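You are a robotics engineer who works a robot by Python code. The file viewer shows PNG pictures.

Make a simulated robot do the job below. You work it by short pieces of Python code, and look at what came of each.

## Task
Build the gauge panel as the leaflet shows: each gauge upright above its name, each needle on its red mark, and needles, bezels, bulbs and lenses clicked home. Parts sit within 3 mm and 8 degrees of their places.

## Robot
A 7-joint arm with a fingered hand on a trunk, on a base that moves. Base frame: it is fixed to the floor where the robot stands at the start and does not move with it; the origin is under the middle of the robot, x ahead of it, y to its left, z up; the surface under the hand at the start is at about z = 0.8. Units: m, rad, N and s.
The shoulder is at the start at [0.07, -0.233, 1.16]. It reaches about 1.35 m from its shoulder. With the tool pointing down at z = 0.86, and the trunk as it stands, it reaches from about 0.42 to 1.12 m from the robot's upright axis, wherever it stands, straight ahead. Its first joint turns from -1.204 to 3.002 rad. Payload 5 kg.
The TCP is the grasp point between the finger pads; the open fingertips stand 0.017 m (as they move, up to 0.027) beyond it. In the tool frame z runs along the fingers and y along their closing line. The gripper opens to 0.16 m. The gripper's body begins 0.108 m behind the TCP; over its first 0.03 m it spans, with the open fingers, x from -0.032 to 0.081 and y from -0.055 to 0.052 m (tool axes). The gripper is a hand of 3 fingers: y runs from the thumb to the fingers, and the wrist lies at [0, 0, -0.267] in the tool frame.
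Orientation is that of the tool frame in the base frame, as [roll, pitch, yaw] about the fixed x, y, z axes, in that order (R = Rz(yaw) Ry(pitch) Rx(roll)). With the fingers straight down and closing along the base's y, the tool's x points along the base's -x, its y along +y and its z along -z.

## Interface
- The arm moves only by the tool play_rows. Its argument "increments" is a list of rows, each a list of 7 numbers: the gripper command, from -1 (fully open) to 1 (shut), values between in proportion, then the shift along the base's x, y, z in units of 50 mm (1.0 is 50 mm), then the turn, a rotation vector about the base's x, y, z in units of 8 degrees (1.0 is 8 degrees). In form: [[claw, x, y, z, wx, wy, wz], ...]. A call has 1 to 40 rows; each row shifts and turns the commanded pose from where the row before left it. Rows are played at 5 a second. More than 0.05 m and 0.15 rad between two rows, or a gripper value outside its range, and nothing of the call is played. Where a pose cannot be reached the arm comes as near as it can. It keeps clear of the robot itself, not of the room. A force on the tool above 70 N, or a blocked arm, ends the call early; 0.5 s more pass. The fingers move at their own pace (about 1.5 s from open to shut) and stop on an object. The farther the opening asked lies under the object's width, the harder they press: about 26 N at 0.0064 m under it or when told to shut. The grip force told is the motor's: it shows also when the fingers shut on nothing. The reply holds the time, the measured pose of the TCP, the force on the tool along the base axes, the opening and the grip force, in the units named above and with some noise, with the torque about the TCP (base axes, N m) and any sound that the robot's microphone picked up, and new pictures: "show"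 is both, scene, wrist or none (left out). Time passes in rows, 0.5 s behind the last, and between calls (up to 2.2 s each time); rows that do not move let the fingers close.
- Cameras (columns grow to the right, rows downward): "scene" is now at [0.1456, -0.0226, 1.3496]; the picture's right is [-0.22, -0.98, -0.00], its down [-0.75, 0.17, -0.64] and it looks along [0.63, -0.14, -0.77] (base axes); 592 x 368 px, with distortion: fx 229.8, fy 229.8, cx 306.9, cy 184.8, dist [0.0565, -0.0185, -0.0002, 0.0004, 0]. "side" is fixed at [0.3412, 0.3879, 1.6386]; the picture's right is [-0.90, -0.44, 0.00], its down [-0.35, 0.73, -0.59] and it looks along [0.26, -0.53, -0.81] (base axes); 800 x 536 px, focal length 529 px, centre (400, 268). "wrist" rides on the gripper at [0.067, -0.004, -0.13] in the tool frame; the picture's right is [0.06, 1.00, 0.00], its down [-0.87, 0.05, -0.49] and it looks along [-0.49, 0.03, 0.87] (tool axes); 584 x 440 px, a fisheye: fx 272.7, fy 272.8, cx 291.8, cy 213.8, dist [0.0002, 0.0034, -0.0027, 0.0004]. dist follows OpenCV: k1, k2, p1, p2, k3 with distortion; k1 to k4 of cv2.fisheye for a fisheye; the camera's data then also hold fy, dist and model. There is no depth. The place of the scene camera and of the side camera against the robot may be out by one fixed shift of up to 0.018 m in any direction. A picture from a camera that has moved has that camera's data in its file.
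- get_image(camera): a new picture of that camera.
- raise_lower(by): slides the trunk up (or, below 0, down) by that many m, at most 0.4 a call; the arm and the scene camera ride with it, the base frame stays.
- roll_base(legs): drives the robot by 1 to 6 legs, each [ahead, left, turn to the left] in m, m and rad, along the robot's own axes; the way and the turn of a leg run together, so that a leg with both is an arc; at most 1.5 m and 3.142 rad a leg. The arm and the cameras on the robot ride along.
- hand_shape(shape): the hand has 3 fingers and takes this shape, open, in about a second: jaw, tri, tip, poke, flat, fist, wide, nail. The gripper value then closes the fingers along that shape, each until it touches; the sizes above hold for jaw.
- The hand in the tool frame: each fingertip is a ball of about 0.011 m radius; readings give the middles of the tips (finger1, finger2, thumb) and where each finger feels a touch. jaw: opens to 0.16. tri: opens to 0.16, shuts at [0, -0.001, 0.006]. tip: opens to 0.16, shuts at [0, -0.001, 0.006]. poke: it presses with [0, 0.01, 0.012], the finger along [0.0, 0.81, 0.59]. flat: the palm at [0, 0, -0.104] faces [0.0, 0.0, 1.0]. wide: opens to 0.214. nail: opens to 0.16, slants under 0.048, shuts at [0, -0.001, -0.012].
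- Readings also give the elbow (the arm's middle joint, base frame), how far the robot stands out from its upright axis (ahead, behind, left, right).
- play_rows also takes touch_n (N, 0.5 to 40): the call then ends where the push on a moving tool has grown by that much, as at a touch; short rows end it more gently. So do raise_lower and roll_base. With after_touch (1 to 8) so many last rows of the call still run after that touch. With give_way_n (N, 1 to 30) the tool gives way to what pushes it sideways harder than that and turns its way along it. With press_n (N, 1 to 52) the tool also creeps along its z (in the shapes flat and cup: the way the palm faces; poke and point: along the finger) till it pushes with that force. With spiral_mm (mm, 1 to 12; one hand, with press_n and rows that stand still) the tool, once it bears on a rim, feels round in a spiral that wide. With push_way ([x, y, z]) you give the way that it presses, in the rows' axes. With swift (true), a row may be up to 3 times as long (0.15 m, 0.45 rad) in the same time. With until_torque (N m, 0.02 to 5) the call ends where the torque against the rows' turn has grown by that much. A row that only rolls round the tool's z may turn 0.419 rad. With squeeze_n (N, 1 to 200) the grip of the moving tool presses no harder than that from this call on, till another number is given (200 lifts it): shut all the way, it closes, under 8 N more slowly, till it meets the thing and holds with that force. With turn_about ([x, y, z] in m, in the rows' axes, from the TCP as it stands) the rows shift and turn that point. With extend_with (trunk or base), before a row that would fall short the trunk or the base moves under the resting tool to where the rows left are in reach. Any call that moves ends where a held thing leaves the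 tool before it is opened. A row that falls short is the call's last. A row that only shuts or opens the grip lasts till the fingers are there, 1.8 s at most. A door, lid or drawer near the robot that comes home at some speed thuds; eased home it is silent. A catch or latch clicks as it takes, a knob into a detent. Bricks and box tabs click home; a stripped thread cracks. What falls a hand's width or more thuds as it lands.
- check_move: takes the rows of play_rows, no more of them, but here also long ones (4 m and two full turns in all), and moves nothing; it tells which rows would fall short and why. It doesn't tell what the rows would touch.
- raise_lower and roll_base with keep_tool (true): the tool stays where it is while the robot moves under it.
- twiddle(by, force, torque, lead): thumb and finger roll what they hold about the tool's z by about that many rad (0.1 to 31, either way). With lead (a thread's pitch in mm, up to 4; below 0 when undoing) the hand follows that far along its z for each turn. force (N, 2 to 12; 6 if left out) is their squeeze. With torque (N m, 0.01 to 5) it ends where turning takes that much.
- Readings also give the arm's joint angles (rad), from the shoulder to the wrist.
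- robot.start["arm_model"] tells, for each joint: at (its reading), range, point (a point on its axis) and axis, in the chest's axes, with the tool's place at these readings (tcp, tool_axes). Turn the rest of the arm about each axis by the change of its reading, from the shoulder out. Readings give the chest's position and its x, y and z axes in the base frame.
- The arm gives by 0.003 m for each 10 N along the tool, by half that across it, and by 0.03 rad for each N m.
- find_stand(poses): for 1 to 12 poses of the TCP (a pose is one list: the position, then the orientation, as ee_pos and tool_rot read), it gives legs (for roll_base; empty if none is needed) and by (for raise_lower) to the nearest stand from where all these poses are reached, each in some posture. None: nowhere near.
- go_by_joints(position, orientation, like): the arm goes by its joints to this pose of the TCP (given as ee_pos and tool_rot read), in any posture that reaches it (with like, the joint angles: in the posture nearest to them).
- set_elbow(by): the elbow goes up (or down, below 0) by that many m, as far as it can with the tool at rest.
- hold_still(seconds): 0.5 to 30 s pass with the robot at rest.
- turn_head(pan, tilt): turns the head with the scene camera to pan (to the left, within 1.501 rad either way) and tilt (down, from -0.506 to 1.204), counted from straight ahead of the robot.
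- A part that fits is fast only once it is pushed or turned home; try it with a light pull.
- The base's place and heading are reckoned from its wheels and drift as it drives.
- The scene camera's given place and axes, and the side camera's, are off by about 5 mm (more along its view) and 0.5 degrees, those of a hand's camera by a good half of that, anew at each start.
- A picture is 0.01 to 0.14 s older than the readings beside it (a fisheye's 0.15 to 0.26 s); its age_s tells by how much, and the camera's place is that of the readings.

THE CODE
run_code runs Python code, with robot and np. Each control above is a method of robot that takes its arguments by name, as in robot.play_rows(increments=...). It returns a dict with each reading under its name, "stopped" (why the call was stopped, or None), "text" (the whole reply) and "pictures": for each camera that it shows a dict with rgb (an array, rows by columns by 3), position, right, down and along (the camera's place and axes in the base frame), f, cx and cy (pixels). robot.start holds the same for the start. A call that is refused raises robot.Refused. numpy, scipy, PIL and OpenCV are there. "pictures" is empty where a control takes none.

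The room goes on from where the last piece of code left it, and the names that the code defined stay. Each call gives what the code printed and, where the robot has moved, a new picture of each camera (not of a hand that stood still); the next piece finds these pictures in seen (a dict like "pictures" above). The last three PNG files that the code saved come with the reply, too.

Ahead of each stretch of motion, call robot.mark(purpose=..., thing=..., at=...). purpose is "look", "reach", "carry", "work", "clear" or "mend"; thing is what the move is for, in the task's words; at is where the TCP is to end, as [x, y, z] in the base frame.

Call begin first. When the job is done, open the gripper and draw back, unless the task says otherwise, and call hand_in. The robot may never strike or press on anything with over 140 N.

Request:
begin()

```text
The code runs in /workdir/runs/start0.
time: 0.0
ee_pos: [0.7953, 0.0273, 1.0543]
tool_rot: [3.141, -0.002, -3.141]
wrist_force: [0.1, 0.1, 0.7]
moment: [-0.02, -0.03, 0.0]
finger_gap: 0.16
finger_force: 0.0
shape: jaw
fingertips: [[0.0149, 0.0898, 0.0069], [-0.0151, 0.0898, 0.0068], [-0.0003, -0.0918, 0.0049]]
joint angles: [2.096, 0.246, -1.847, 1.525, -1.461, 0.51, 1.237]
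elbow: [0.5529, -0.3345, 1.4291]
trunk travel left (down, up): [-0.55, 0.39]
robot x, y, heading: [0.0022, -0.0004, 0.004]
stands out: [0.856, 0.28, 0.28, 0.426]
chest position: [0.0064, -0.0034, 1.1591]
chest axes: [[1.0, 0.0, -0.005], [0.0, 1.0, 0.0021], [0.005, -0.0021, 1.0]]
head pan, tilt: [-0.218, 0.869]
at 0 s; pictures: scene, wrist, side
```

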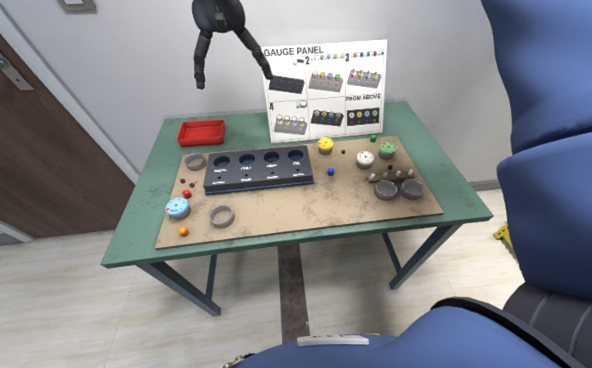

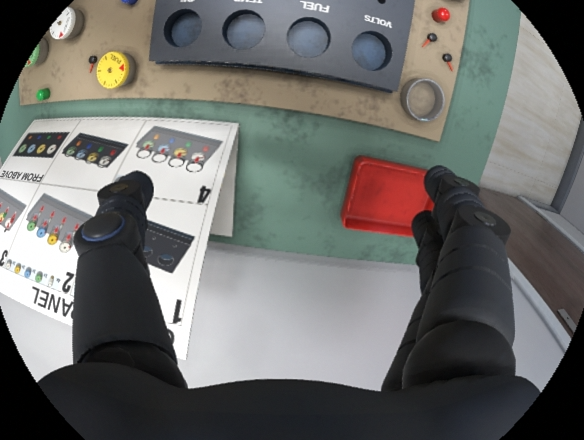

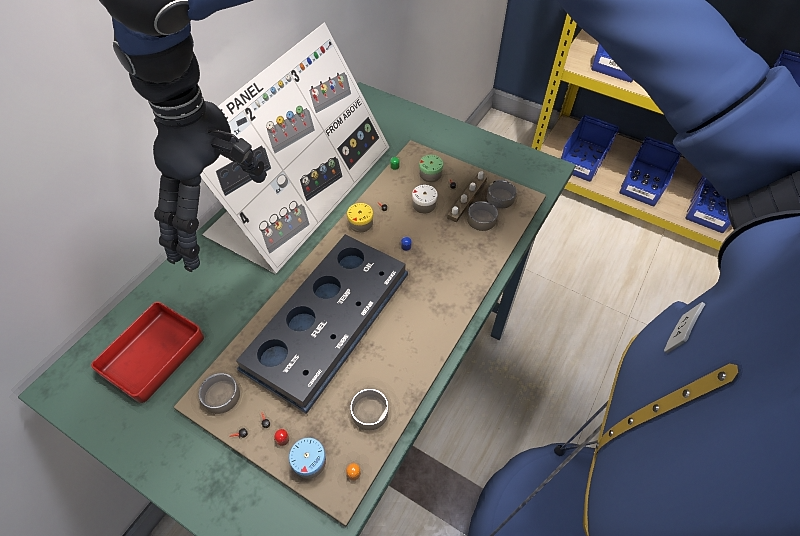

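```python
import cv2, os, json
from PIL import Image
print(os.getcwd())
S=robot.start
print(S.keys())
for k,v in S['pictures'].items():
    print(k,{a:(b if a!='rgb' else b.shape) for a,b in v.items()})
print(S['arm_model'])
print(S['text'])
def crop(img,x0,y0,x1,y1,s=4,name='c.png',rot=0):
    c=img[y0:y1,x0:x1]
    c=cv2.resize(c,None,fx=s,fy=s,interpolation=cv2.INTER_CUBIC)
    if rot: c=np.rot90(c,rot)
    Image.fromarray(np.ascontiguousarray(c)).save(name)
    return c
P=S['pictures']
crop(P['side']['rgb'],190,10,400,280,5,'a.png')
crop(P['scene']['rgb'],255,30,400,150,8,'b.png')
crop(P['wrist']['rgb'],0,100,250,370,4,'c.png',2)
```

```text
/workdir/runs/start0
dict_keys(['stopped', 'text', 'time', 'ee_pos', 'tool_rot', 'wrist_force', 'moment', 'finger_gap', 'finger_force', 'shape', 'fingertips', 'joint angles', 'elbow', 'trunk travel left (down, up)', 'robot x, y, heading', 'stands out', 'chest position', 'chest axes', 'head pan, tilt', 'pictures', 'arm_model'])
scene {'position': array([ 0.1456, -0.0226,  1.3496]), 'right': array([-0.2158, -0.9764, -0.001 ]), 'down': array([-0.7493,  0.1662, -0.6411]), 'along': array([ 0.6262, -0.1376, -0.7675]), 'f': 229.8, 'cx': 306.9, 'cy': 184.8, 'fy': 229.8, 'dist': array([ 0.0565, -0.0185, -0.0002,  0.0004,  0.    ]), 'model': 'radial', 'age_s': 0.043, 'rgb': (368, 592, 3)}
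wrist {'position': array([0.7287, 0.0238, 1.1827]), 'right': array([-6.080e-02,  9.982e-01,  3.000e-04]), 'down': array([0.8698, 0.0528, 0.4906]), 'along': array([ 0.4897,  0.0302, -0.8714]), 'f': 272.7, 'cx': 291.8, 'cy': 213.8, 'fy': 272.8, 'dist': array([ 0.0002,  0.0034, -0.0027,  0.0004]), 'model': 'fisheye', 'age_s': 0.166, 'rgb': (440, 584, 3)}
side {'position': array([0.3412, 0.3879, 1.6386]), 'right': array([-0.8992, -0.4374,  0.    ]), 'down': array([-0.3531,  0.7258, -0.5903]), 'along': array([ 0.2582, -0.5308, -0.8072]), 'f': 529.0, 'cx': 400.0, 'cy': 268.0, 'age_s': 0.026, 'rgb': (536, 800, 3)}
{'at': [2.09701, 0.24609, -1.84638, 1.52594, -1.46119, 0.51016, 1.23709], 'range': [[-1.15192, 2.96706], [-0.40143, 2.56563], [-2.56563, 2.56563], [0.03491, 2.51327], [-1.46608, 1.46608], [-2.00713, 2.00713], [-3.00197, 3.00197]], 'point': [[0.0642, -0.1428, 0.0012], [0.0642, -0.2307, 0.0014], [0.2051, -0.2716, 0.0842], [0.5467, -0.3318, 0.2731], [0.7375, 0.0483, 0.2512], [0.7817, 0.0329, 0.1695], [0.7822, 0.0327, 0.1145]], 'axis': [[0.0, -1.0, 0.0021], [0.5066, -0.0019, -0.8622], [0.8362, -0.2426, 0.4918], [-0.4303, 0.2658, 0.8627], [0.8201, -0.2842, 0.4966], [0.3278, 0.9447, -0.0008], [0.0088, -0.0038, -1.0]], 'slides': [False, False, False, False, False, False, False], 'tcp': [0.7841, 0.0318, -0.0973], 'tool_axes': [[-1.0, 0.0003, -0.0088], [0.0003, 1.0, -0.0038], [0.0088, -0.0038, -1.0]]}
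time: 0.0
ee_pos: [0.7953, 0.0273, 1.0543]
tool_rot: [3.141, -0.002, -3.141]
wrist_force: [0.1, 0.1, 0.7]
moment: [-0.02, -0.03, 0.0]
finger_gap: 0.16
finger_force: 0.0
shape: jaw
fingertips: [[0.0149, 0.0898, 0.0069], [-0.0151, 0.0898, 0.0068], [-0.0003, -0.0918, 0.0049]]
joint angles: [2.096, 0.246, -1.847, 1.525, -1.461, 0.51, 1.237]
elbow: [0.5529, -0.3345, 1.4291]
trunk travel left (down, up): [-0.55, 0.39]
robot x, y, heading: [0.0022, -0.0004, 0.004]
stands out: [0.856, 0.28, 0.28, 0.426]
chest position: [0.0064, -0.0034, 1.1591]
chest axes: [[1.0, 0.0, -0.005], [0.0, 1.0, 0.0021], [0.005, -0.0021, 1.0]]
head pan, tilt: [-0.218, 0.869]
at 0 s; pictures: a.png, b.png, c.png
```

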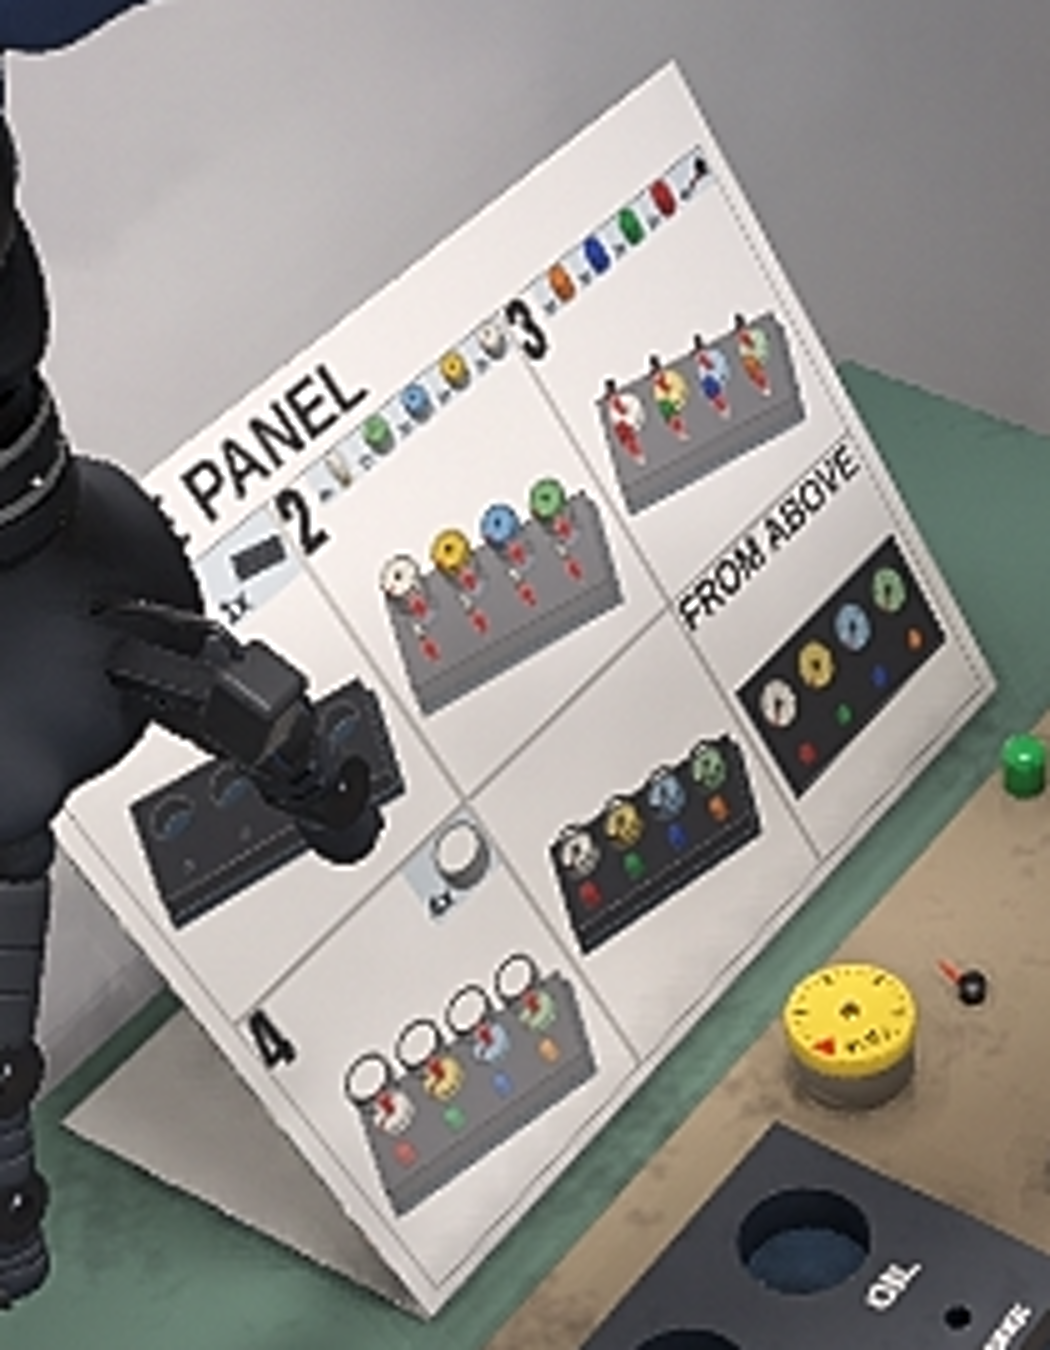

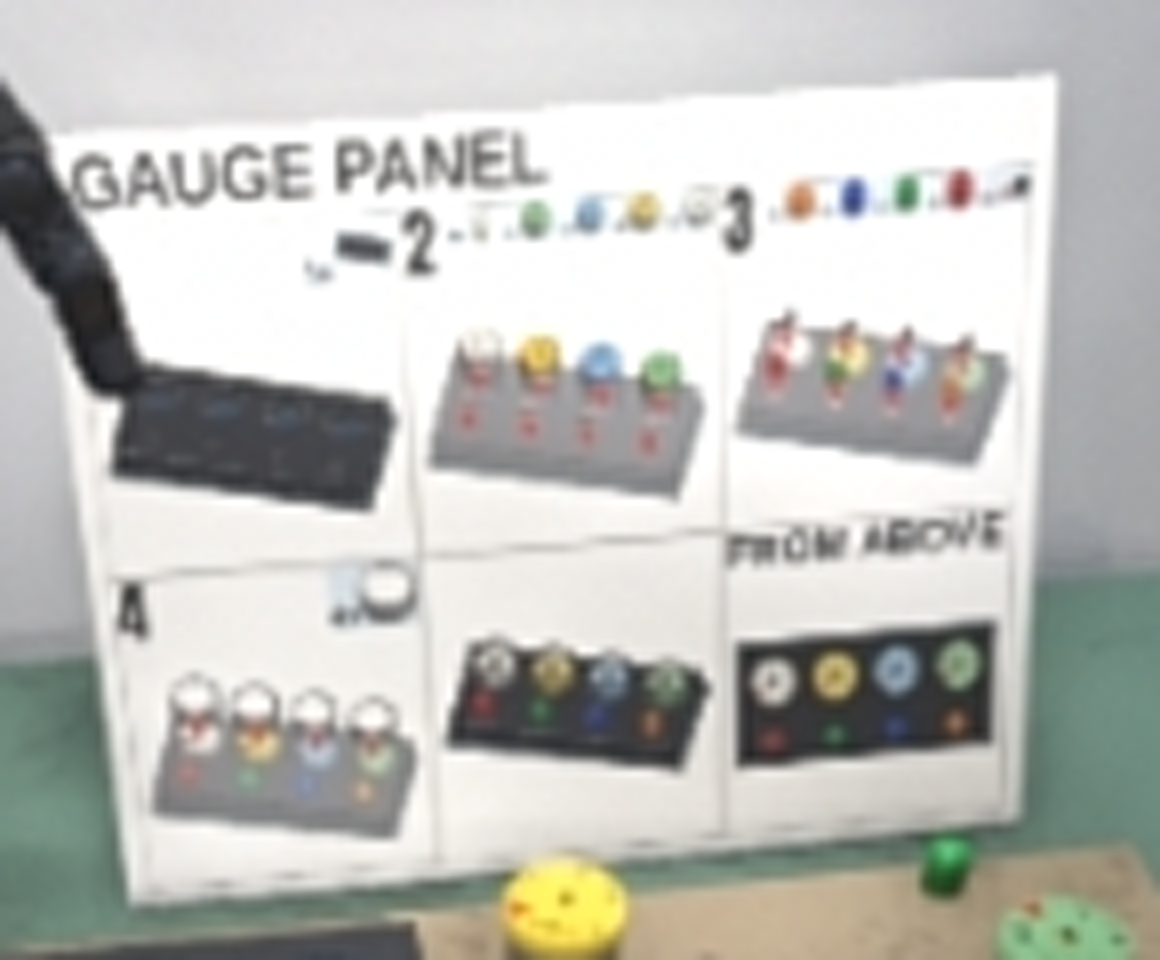

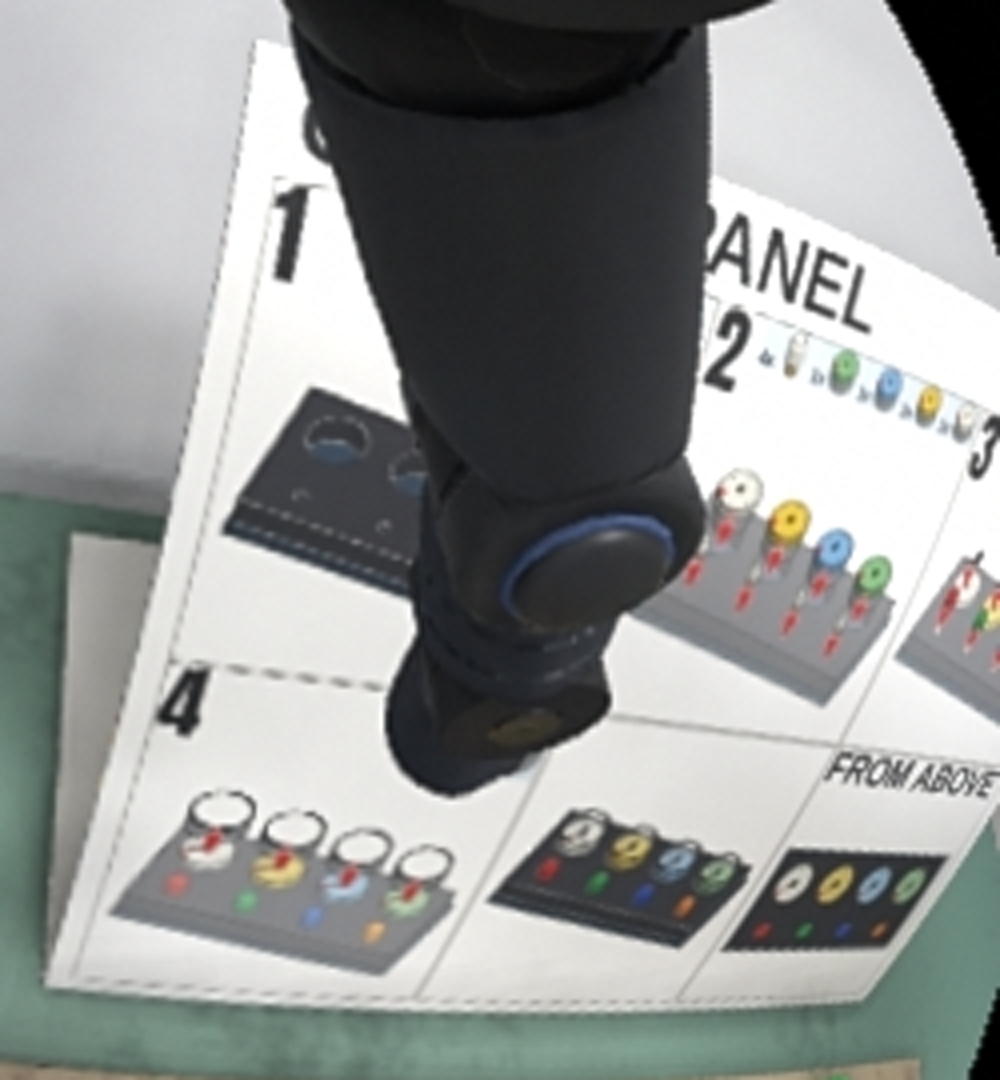

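```python
crop(P['side']['rgb'],330,130,540,270,6,'a.png')
crop(P['side']['rgb'],180,340,410,500,6,'b.png')
crop(P['side']['rgb'],225,220,425,420,6,'c.png')
```

```text
at 0 s; pictures: a.png, b.png, c.png
```

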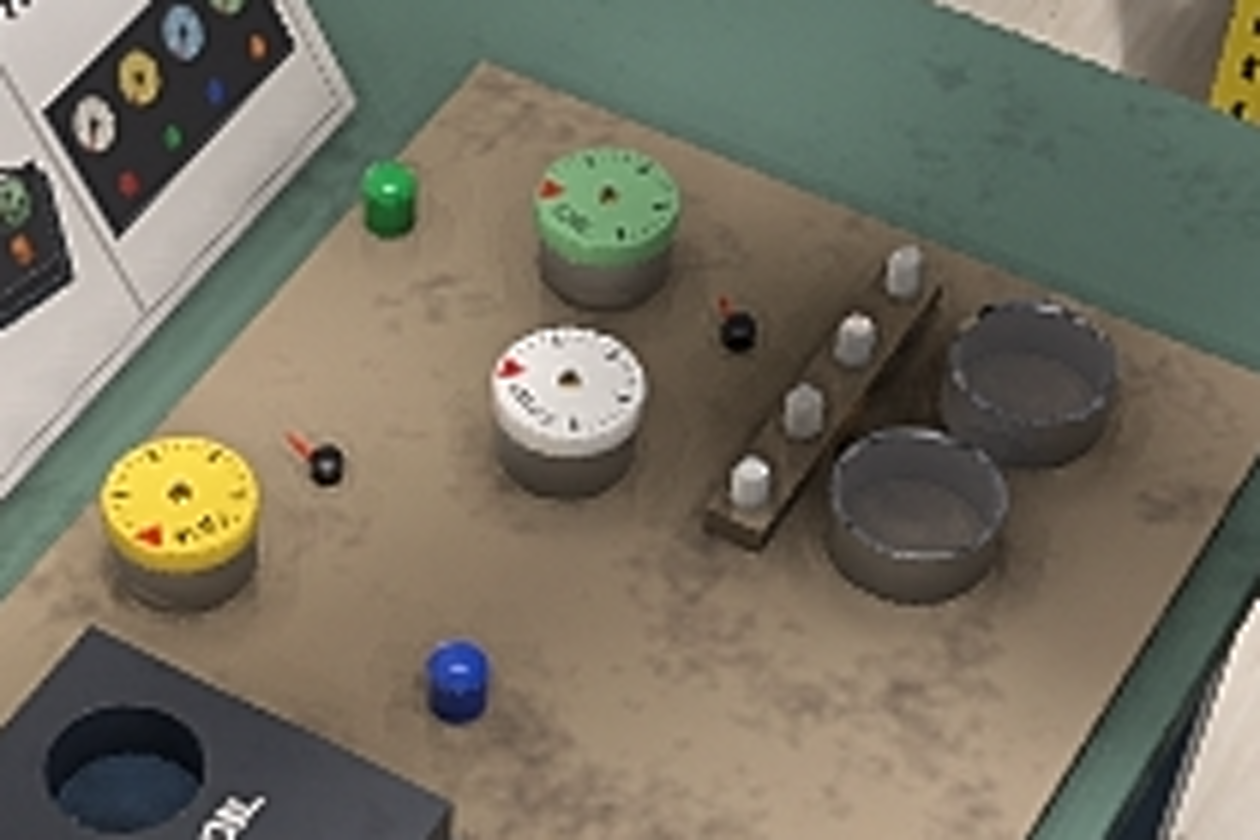

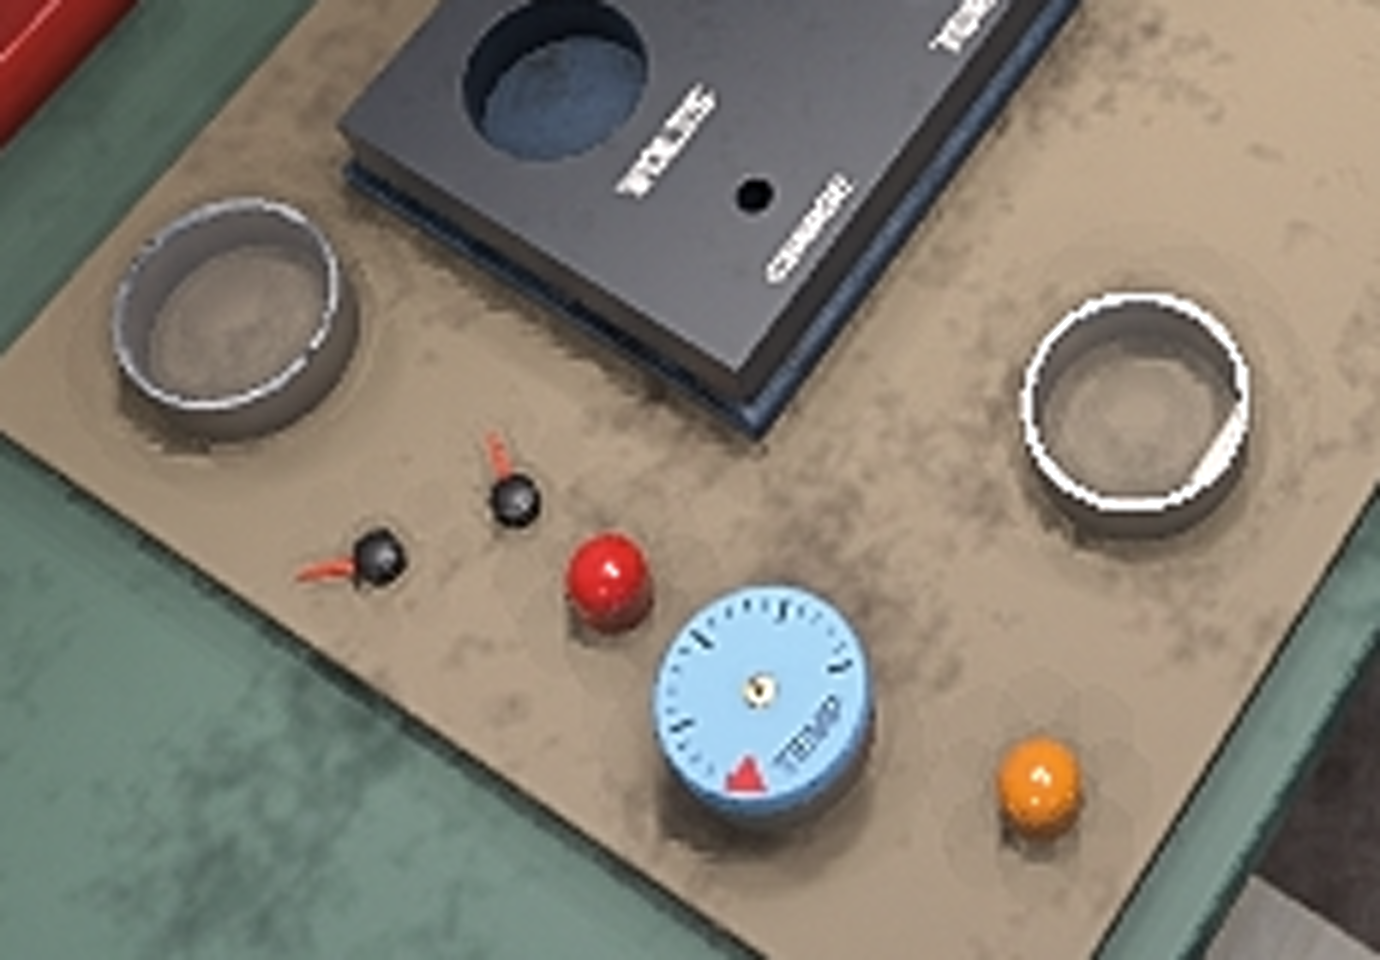

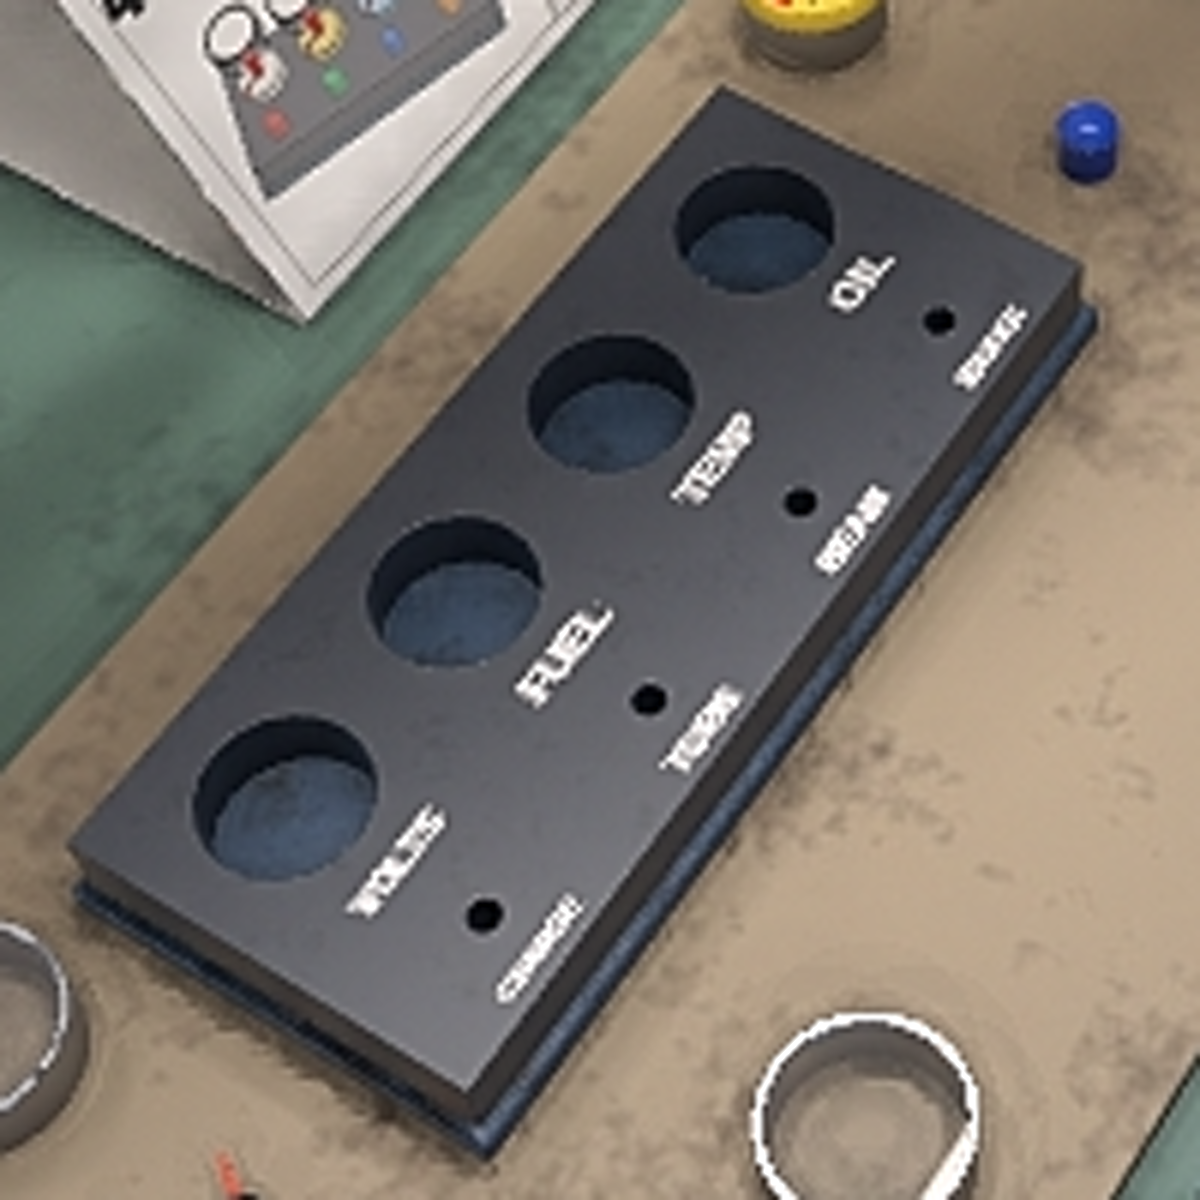

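```python
import time, pickle
from scipy.spatial.transform import Rotation as Rot
from scipy.optimize import least_squares
np.set_printoptions(precision=4,suppress=True,linewidth=160)
r=robot.get_image(camera='side'); print(r.keys()); print(r['text'])
def getavg(cam,n=6):
    ims=[];cs=[];rs=[]
    for i in range(n):
        r=robot.get_image(camera=cam); p=r['pictures'][cam]; ims.append(p['rgb'].astype(np.float32)); cs.append(p); rs.append(r)
    o=dict(cs[-1]); o['rgb']=np.clip(np.mean(ims,0)+.5,0,255).astype(np.uint8)
    for k in ('position','right','down','along'): o[k]=np.mean([c[k] for c in cs],0)
    o['std']=float(np.std(ims,0).mean()); o['posstd']=np.std([c['position'] for c in cs],0)
    return o
A0={c:getavg(c) for c in ('side','scene','wrist')}
for c in A0: print(c,A0[c]['std'],A0[c]['posstd'],A0[c]['position'])
crop(A0['wrist']['rgb'],0,0,292,140,5,'a.png',2)
crop(A0['wrist']['rgb'],250,0,500,160,5,'b.png',2)
crop(A0['scene']['rgb'],150,120,450,255,5,'c.png')
```

```text
dict_keys(['stopped', 'text', 'taken', 'pictures'])
taken
side 0.6610976457595825 [0. 0. 0.] [0.3412 0.3879 1.6386]
scene 0.6829749345779419 [0. 0. 0.] [ 0.1456 -0.0226  1.3496]
wrist 2.409985065460205 [0. 0. 0.] [0.7287 0.0238 1.1827]
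at 0 s; pictures: a.png, b.png, c.png
```

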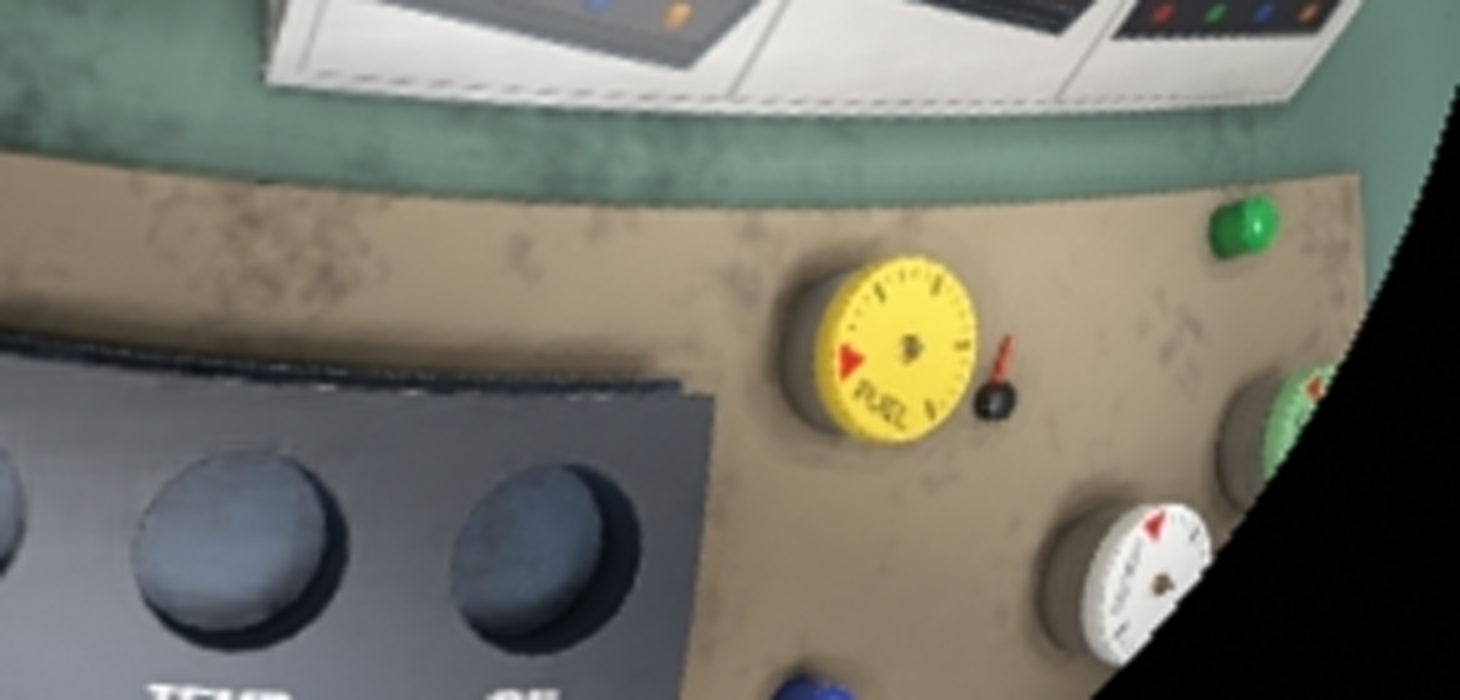

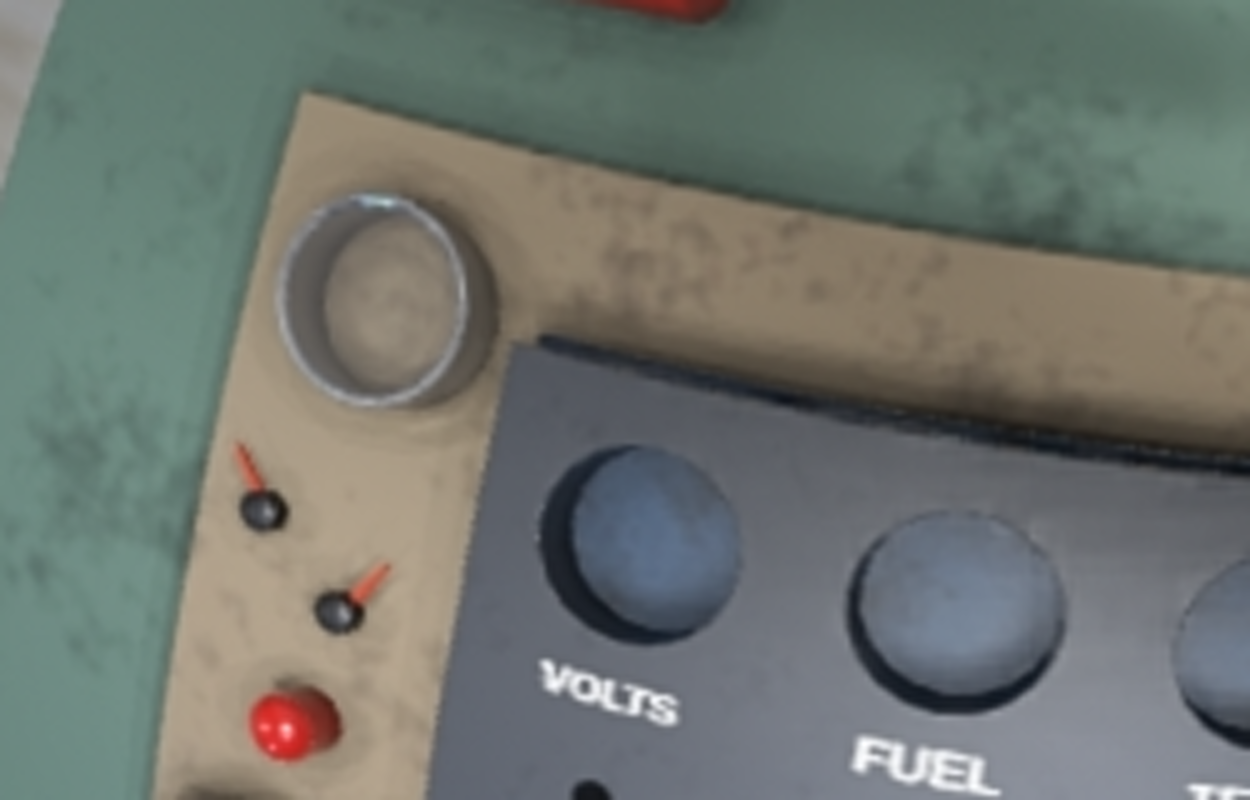

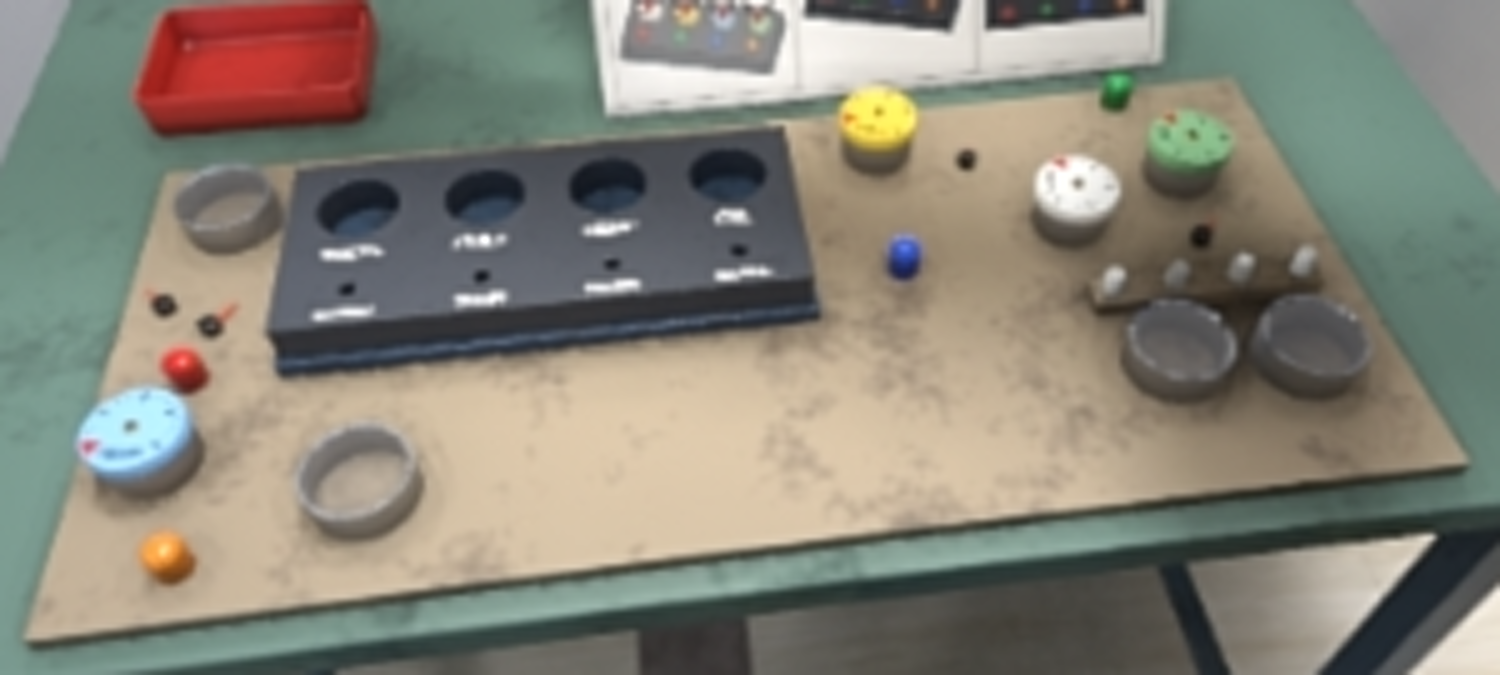

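```python
lib='''
import numpy as np, cv2
from PIL import Image
from scipy.spatial.transform import Rotation as Rot
def camR(c):
    M=np.array([c['right'],c['down'],c['along']]).T
    U,_,V=np.linalg.svd(M); return U@V
def proj(c,X):
    X=np.atleast_2d(np.asarray(X,float)); q=(X-c['position'])@camR(c)
    m=c.get('model'); fy=c.get('fy',c['f'])
    if m=='fisheye':
        r=np.hypot(q[:,0],q[:,1]); th=np.arctan2(r,q[:,2]); k=c['dist']
        td=th*(1+k[0]*th**2+k[1]*th**4+k[2]*th**6+k[3]*th**8); s=td/np.maximum(r,1e-12)
        x=q[:,0]*s;y=q[:,1]*s
    else:
        x=q[:,0]/q[:,2];y=q[:,1]/q[:,2]
        if m=='radial':
            k1,k2,p1,p2,k3=c['dist'];r2=x*x+y*y;g=1+k1*r2+k2*r2**2+k3*r2**3
            x,y=x*g+2*p1*x*y+p2*(r2+2*x*x),y*g+p1*(r2+2*y*y)+2*p2*x*y
    return np.stack([c['f']*x+c['cx'],fy*y+c['cy']],1)
def ray(c,uv):
    uv=np.atleast_2d(np.asarray(uv,float)); fy=c.get('fy',c['f'])
    x=(uv[:,0]-c['cx'])/c['f'];y=(uv[:,1]-c['cy'])/fy; m=c.get('model')
    if m=='fisheye':
        td=np.hypot(x,y);th=td.copy();k=c['dist']
        for i in range(12): th=td/(1+k[0]*th**2+k[1]*th**4+k[2]*th**6+k[3]*th**8)
        s=np.sin(th)/np.maximum(td,1e-12); d=np.stack([x*s,y*s,np.cos(th)],1)
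    else:
        if m=='radial':
            k1,k2,p1,p2,k3=c['dist'];x0,y0=x.copy(),y.copy()
            for i in range(25):
                r2=x*x+y*y;g=1+k1*r2+k2*r2**2+k3*r2**3
                x,y=(x0-2*p1*x*y-p2*(r2+2*x*x))/g,(y0-p1*(r2+2*y*y)-2*p2*x*y)/g
        d=np.stack([x,y,np.ones_like(x)],1); d/=np.linalg.norm(d,axis=1)[:,None]
    return d@camR(c).T
def onz(c,uv,z):
    d=ray(c,uv); t=(z-c['position'][2])/d[:,2]; return np.squeeze(c['position']+d*t[:,None])
def tri(obs):
    A=np.zeros((3,3));b=np.zeros(3)
    for c,uv in obs:
        d=ray(c,uv)[0];M=np.eye(3)-np.outer(d,d);A+=M;b+=M@c['position']
    return np.linalg.solve(A,b)
def adj(c,dp,dr):
    o=dict(c);R=Rot.from_rotvec(dr).as_matrix()@camR(c)
    o['position']=c['position']+np.asarray(dp);o['right'],o['down'],o['along']=R.T
    return o
def ortho(c,ctr,half,z,px=800,name=None,grid=0):
    # top view; up in picture = +x, left = +y
    hx,hy=(half,half) if np.isscalar(half) else half
    res=2*max(hx,hy)/px; H=int(round(2*hx/res));W=int(round(2*hy/res))
    xs=ctr[0]+hx-(np.arange(H)+.5)*res; ys=ctr[1]+hy-(np.arange(W)+.5)*res
    X,Y=np.meshgrid(xs,ys,indexing='ij')
    uv=proj(c,np.stack([X.ravel(),Y.ravel(),np.full(X.size,z)],1)).reshape(H,W,2).astype(np.float32)
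    im=cv2.remap(c['rgb'],uv[...,0],uv[...,1],cv2.INTER_CUBIC)
    if name: Image.fromarray(im).save(name)
    return im,X,Y
'''
open('lib.py','w').write(lib); exec(lib)
def cp(x0,y0,s,X,Y): return np.array([x0+(X+.5)/s-.5,y0+(Y+.5)/s-.5])
def cpr(x1,y1,s,X,Y): return np.array([x1-(X+.5)/s-.5,y1-(Y+.5)/s-.5])
sa=lambda X,Y:cp(330,130,6,X,Y); sb=lambda X,Y:cp(180,340,6,X,Y); sc=lambda X,Y:cp(225,220,6,X,Y)
wa=lambda X,Y:cpr(292,140,5,X,Y); wb=lambda X,Y:cpr(500,160,5,X,Y); ec=lambda X,Y:cp(150,120,5,X,Y)
OB={
 'gY':dict(side=sa(180,493),wrist=wa(910,348),scene=ec(878,111)),
 'gW':dict(side=sa(569,378),wrist=wa(1160,584),scene=ec(1077,183)),
 'gG':dict(side=sa(608,195),scene=ec(1191,134)),
 'gB':dict(side=sb(760,690),scene=ec(130,426)),
 'mY':dict(side=sa(152,537),wrist=wa(849,362),scene=ec(849,118)),
 'mW':dict(side=sa(509,369),wrist=wa(1155,524),scene=ec(1060,163)),
 'mG':dict(side=sa(549,189),scene=ec(1170,119)),
 'mB':dict(side=sb(745,777),scene=ec(89,446)),
 'n1':dict(side=sa(326,465),wrist=wa(995,400),scene=ec(966,158)),
 'n2':dict(side=sa(738,331),scene=ec(1200,236)),
 'n3':dict(side=sb(378,557),wrist=wb(263,510),scene=ec(163,304)),
 'n4':dict(side=sb(515,499),wrist=wb(339,611),scene=ec(210,324)),
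 'lG':dict(side=sa(389,198),wrist=wa(1244,228),scene=ec(1116,91)),
 'lB':dict(side=sa(458,682),scene=ec(903,257)),
 'lR':dict(side=sb(609,583),wrist=wb(295,724),scene=ec(184,369)),
 'lO':dict(side=sb(1040,787),scene=ec(167,556)),
 'pFL':dict(side=sc(69,849),wrist=wb(513,346),scene=ec(297,170)),
 'pFR':dict(side=sc(722,86),wrist=wa(714,396),scene=ec(783,127)),
 'pNL':dict(side=sc(468,1092),scene=ec(269,333)),
 'pNR':dict(side=sc(1083,268),scene=ec(814,277)),
 'h0':dict(side=sc(485,915),scene=ec(347,289)),
 'h1':dict(side=sc(648,700),scene=ec(481,276)),
 'h2':dict(side=sc(800,502),scene=ec(612,264)),
 'h3':dict(side=sc(939,320),scene=ec(738,250)),
 'H0':dict(side=sc(285,798),wrist=wb(640,545),scene=ec(358,208)),
 'H1':dict(side=sc(455,591),wrist=wb(955,612),scene=ec(484,197)),
 'H2':dict(side=sc(611,403),wrist=wa(241,551),scene=ec(607,185)),
 'H3':dict(side=sc(755,229),wrist=wa(546,559),scene=ec(727,175)),
 'bFR':dict(side=sa(484,60),wrist=wa(1358,175),scene=ec(1231,78)),
 'bFL':dict(side=np.array([174.5,406.5]),wrist=wb(304,92),scene=ec(165,172)),
 'b0':dict(side=sa(750,480),scene=ec(1113,280)),
 'b1':dict(side=sa(803,410),scene=ec(1177,273)),
 'b2':dict(side=sa(855,338),scene=ec(1241,267)),
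 'b3':dict(side=sa(904,270),scene=ec(1303,260)),
 'z0':dict(side=sb(227,304),wrist=wb(373,300),scene=ec(225,199)),
 'z1':dict(side=sb(1135,401),scene=ec(357,469)),
 'z2':dict(side=sa(919,493),scene=ec(1183,336)),
 'z3':dict(side=sa(1032,362),scene=ec(1314,332)),
}
names=list(OB)
X0=np.array([tri([(A0[c],uv) for c,uv in OB[n].items()]) for n in names])
def cams(p): return {c:adj(A0[c],p[6*i:6*i+3],p[6*i+3:6*i+6]) for i,c in enumerate(('side','scene','wrist'))}
def res(p):
    C=cams(p);X=p[18:].reshape(-1,3);r=[]
    for n,x in zip(names,X):
        for c,uv in OB[n].items(): r+=list((proj(C[c],x)[0]-uv)/0.4)
    r+=list(p[0:3]/.012)+list(p[3:6]/.008)+list(p[6:9]/.012)+list(p[9:12]/.008)+list(p[12:15]/.003)+list(p[15:18]/.005)
    D=dict(zip(names,X))
    for grp in (['pFL','pFR','pNL','pNR','h0','h1','h2','h3','H0','H1','H2','H3'],['gY','gW','gG','gB'],['n1','n2','n3','n4'],['z0','z1','z2','z3'],['bFR','bFL'],['lG','lB','lR','lO'],['b0','b1','b2','b3'],['mY','mW','mG','mB']):
        z=np.array([D[g][2] for g in grp]); r+=list((z-z.mean())/.0003)
    return np.array(r)
sol=least_squares(res,np.r_[np.zeros(18),X0.ravel()],loss='soft_l1')
print(sol.x[:18].reshape(3,6)); C0=cams(sol.x); X1=dict(zip(names,sol.x[18:].reshape(-1,3)))
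for n in names: print(n,X1[n],[ (c,np.round(proj(C0[c],X1[n])[0]-uv,1).tolist()) for c,uv in OB[n].items()])
```

```text
[[-0.0074 -0.0101 -0.0081  0.003   0.0034 -0.0006]
 [-0.0058 -0.0007  0.0004 -0.0007  0.0009 -0.0106]
 [ 0.0007  0.0005  0.0004  0.0024  0.0018  0.0019]]
gY [ 0.7102 -0.2184  0.8531] [('side', [-0.0, -0.2]), ('wrist', [0.1, 0.0]), ('scene', [0.1, 0.2])]
gW [ 0.6167 -0.3206  0.853 ] [('side', [-0.1, 0.2]), ('wrist', [-0.1, -0.1]), ('scene', [0.0, -0.2])]
gG [ 0.6413 -0.4086  0.853 ] [('side', [-0.1, -0.1]), ('scene', [-0.0, 0.2])]
gB [0.555  0.2292 0.853 ] [('side', [0.0, 0.0]), ('scene', [0.0, -0.1])]
mY [ 0.7095 -0.1981  0.852 ] [('side', [0.1, -0.1]), ('wrist', [0.1, 0.1]), ('scene', [0.0, 0.1])]
mW [ 0.6371 -0.3175  0.852 ] [('side', [0.1, -0.2]), ('wrist', [0.2, 0.0]), ('scene', [-0.0, -0.1])]
mG [ 0.6614 -0.4032  0.852 ] [('side', [0.1, 0.0]), ('scene', [-0.1, -0.3])]
mB [0.5477 0.248  0.852 ] [('side', [0.0, 0.1]), ('scene', [0.1, -0.2])]
n1 [ 0.6864 -0.2753  0.8218] [('side', [-0.0, -0.1]), ('wrist', [0.0, -0.1]), ('scene', [-0.0, -0.0])]
n2 [ 0.5834 -0.3963  0.8218] [('side', [0.1, 0.1]), ('scene', [0.0, -0.3])]
n3 [0.67   0.2374 0.8218] [('side', [-0.0, 0.0]), ('wrist', [0.0, 0.0]), ('scene', [0.0, 0.1])]
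n4 [0.6471 0.2094 0.8218] [('side', [-0.1, -0.0]), ('wrist', [-0.0, -0.0]), ('scene', [-0.0, 0.1])]
lG [ 0.7221 -0.3979  0.8274] [('side', [0.2, 0.1]), ('wrist', [0.1, 0.2]), ('scene', [0.0, 0.1])]
lB [ 0.6025 -0.205   0.8274] [('side', [0.0, -0.0]), ('scene', [-0.0, 0.0])]
lR [0.6109 0.218  0.8273] [('side', [0.2, -0.1]), ('wrist', [0.3, 0.1]), ('scene', [0.1, -0.0])]
lO [0.4885 0.2143 0.8274] [('side', [-0.0, 0.0]), ('scene', [0.0, 0.0])]
pFL [0.7331 0.153  0.8568] [('side', [0.1, -0.1]), ('wrist', [0.0, 0.1]), ('scene', [-0.2, -0.0])]
pFR [ 0.7062 -0.153   0.8569] [('side', [-0.0, 0.1]), ('wrist', [0.0, -0.0]), ('scene', [0.2, -0.2])]
pNL [0.6012 0.1641 0.8568] [('side', [0.1, -0.1]), ('scene', [-0.6, -0.2])]
pNR [ 0.573  -0.1393  0.8568] [('side', [0.1, -0.2]), ('scene', [-0.3, 0.0])]
h0 [0.6233 0.1211 0.8569] [('side', [-0.1, 0.0]), ('scene', [0.2, 0.1])]
h1 [0.6169 0.0468 0.8569] [('side', [-0.0, 0.1]), ('scene', [0.1, 0.0])]
h2 [ 0.6099 -0.0279  0.8569] [('side', [0.0, 0.1]), ('scene', [0.1, -0.1])]
h3 [ 0.6034 -0.1023  0.8569] [('side', [-0.1, 0.1]), ('scene', [0.3, 0.1])]
H0 [0.6897 0.1154 0.8569] [('side', [0.1, -0.0]), ('wrist', [0.1, 0.1]), ('scene', [0.1, 0.0])]
H1 [0.6832 0.041  0.8569] [('side', [-0.1, 0.2]), ('wrist', [-0.1, -0.1]), ('scene', [0.1, -0.1])]
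H2 [ 0.6763 -0.0334  0.8569] [('side', [-0.2, 0.2]), ('wrist', [-0.2, -0.0]), ('scene', [-0.0, 0.1])]
H3 [ 0.6694 -0.1078  0.8569] [('side', [-0.1, 0.2]), ('wrist', [-0.2, -0.1]), ('scene', [-0.0, -0.1])]
bFR [ 0.7284 -0.4917  0.8173] [('side', [-0.1, 0.1]), ('wrist', [-0.2, -0.0]), ('scene', [0.0, -0.1])]
bFL [0.7952 0.2501 0.8174] [('side', [-0.7, -0.1]), ('wrist', [-0.0, -0.3]), ('scene', [0.2, 0.4])]
b0 [ 0.5489 -0.3201  0.8355] [('side', [-0.0, 0.2]), ('scene', [0.2, -0.1])]
b1 [ 0.545  -0.3585  0.8354] [('side', [0.0, -0.1]), ('scene', [-0.1, 0.1])]
b2 [ 0.5413 -0.3982  0.8354] [('side', [0.0, 0.0]), ('scene', [-0.0, -0.1])]
b3 [ 0.538  -0.437   0.8354] [('side', [-0.0, 0.1]), ('scene', [0.1, -0.1])]
z0 [0.7381 0.2024 0.8388] [('side', [0.3, 0.1]), ('wrist', [-0.1, 0.1]), ('scene', [-0.3, -0.3])]
z1 [0.511  0.1209 0.8388] [('side', [0.0, -0.2]), ('scene', [-0.2, 0.1])]
z2 [ 0.4954 -0.3375  0.8388] [('side', [-0.0, -0.3]), ('scene', [-0.2, 0.4])]
z3 [ 0.4817 -0.4111  0.8388] [('side', [-0.1, -0.1]), ('scene', [-0.0, 0.3])]
at 0 s; pictures: none, as the robot has not moved
```

```python
def tile(ims,n,name):
    h,w=ims[0].shape[:2]
    while len(ims)%n: ims.append(np.zeros_like(ims[0]))
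    im=np.vstack([np.hstack(ims[i:i+n]) for i in range(0,len(ims),n)]); Image.fromarray(im).save(name); return im
def gridded(c,ctr,half,z,px=400,step=.01):
    im,X,Y=ortho(c,ctr,half,z,px); im=im.copy(); res=2*half/px
    k=int(half/step)
    for i in range(-k,k+1):
        for j in range(-k,k+1):
            cv2.circle(im,(int(px/2+i*step/res),int(px/2+j*step/res)),1,(255,0,255),-1)
    return im
ims=[gridded(C0['side'],X1[g],.04,.8515) for g in ('gW','gY','gB','gG')]+[gridded(C0['wrist'],X1['gY'],.04,.8515),gridded(C0['wrist'],X1['H1'],.04,.8569),gridded(C0['side'],X1['z1'],.04,.8388),gridded(C0['wrist'],X1['z0'],.04,.8388)]
tile(ims,4,'a.png')
ortho(C0['side'],[.63,-.12],(.2,.4),.8175,1600,'b.png');
ortho(C0['side'],[.65,0],(.1,.18),.8569,1440,'c.png');
```

```text
at 0 s; pictures: a.png, b.png, c.png
```

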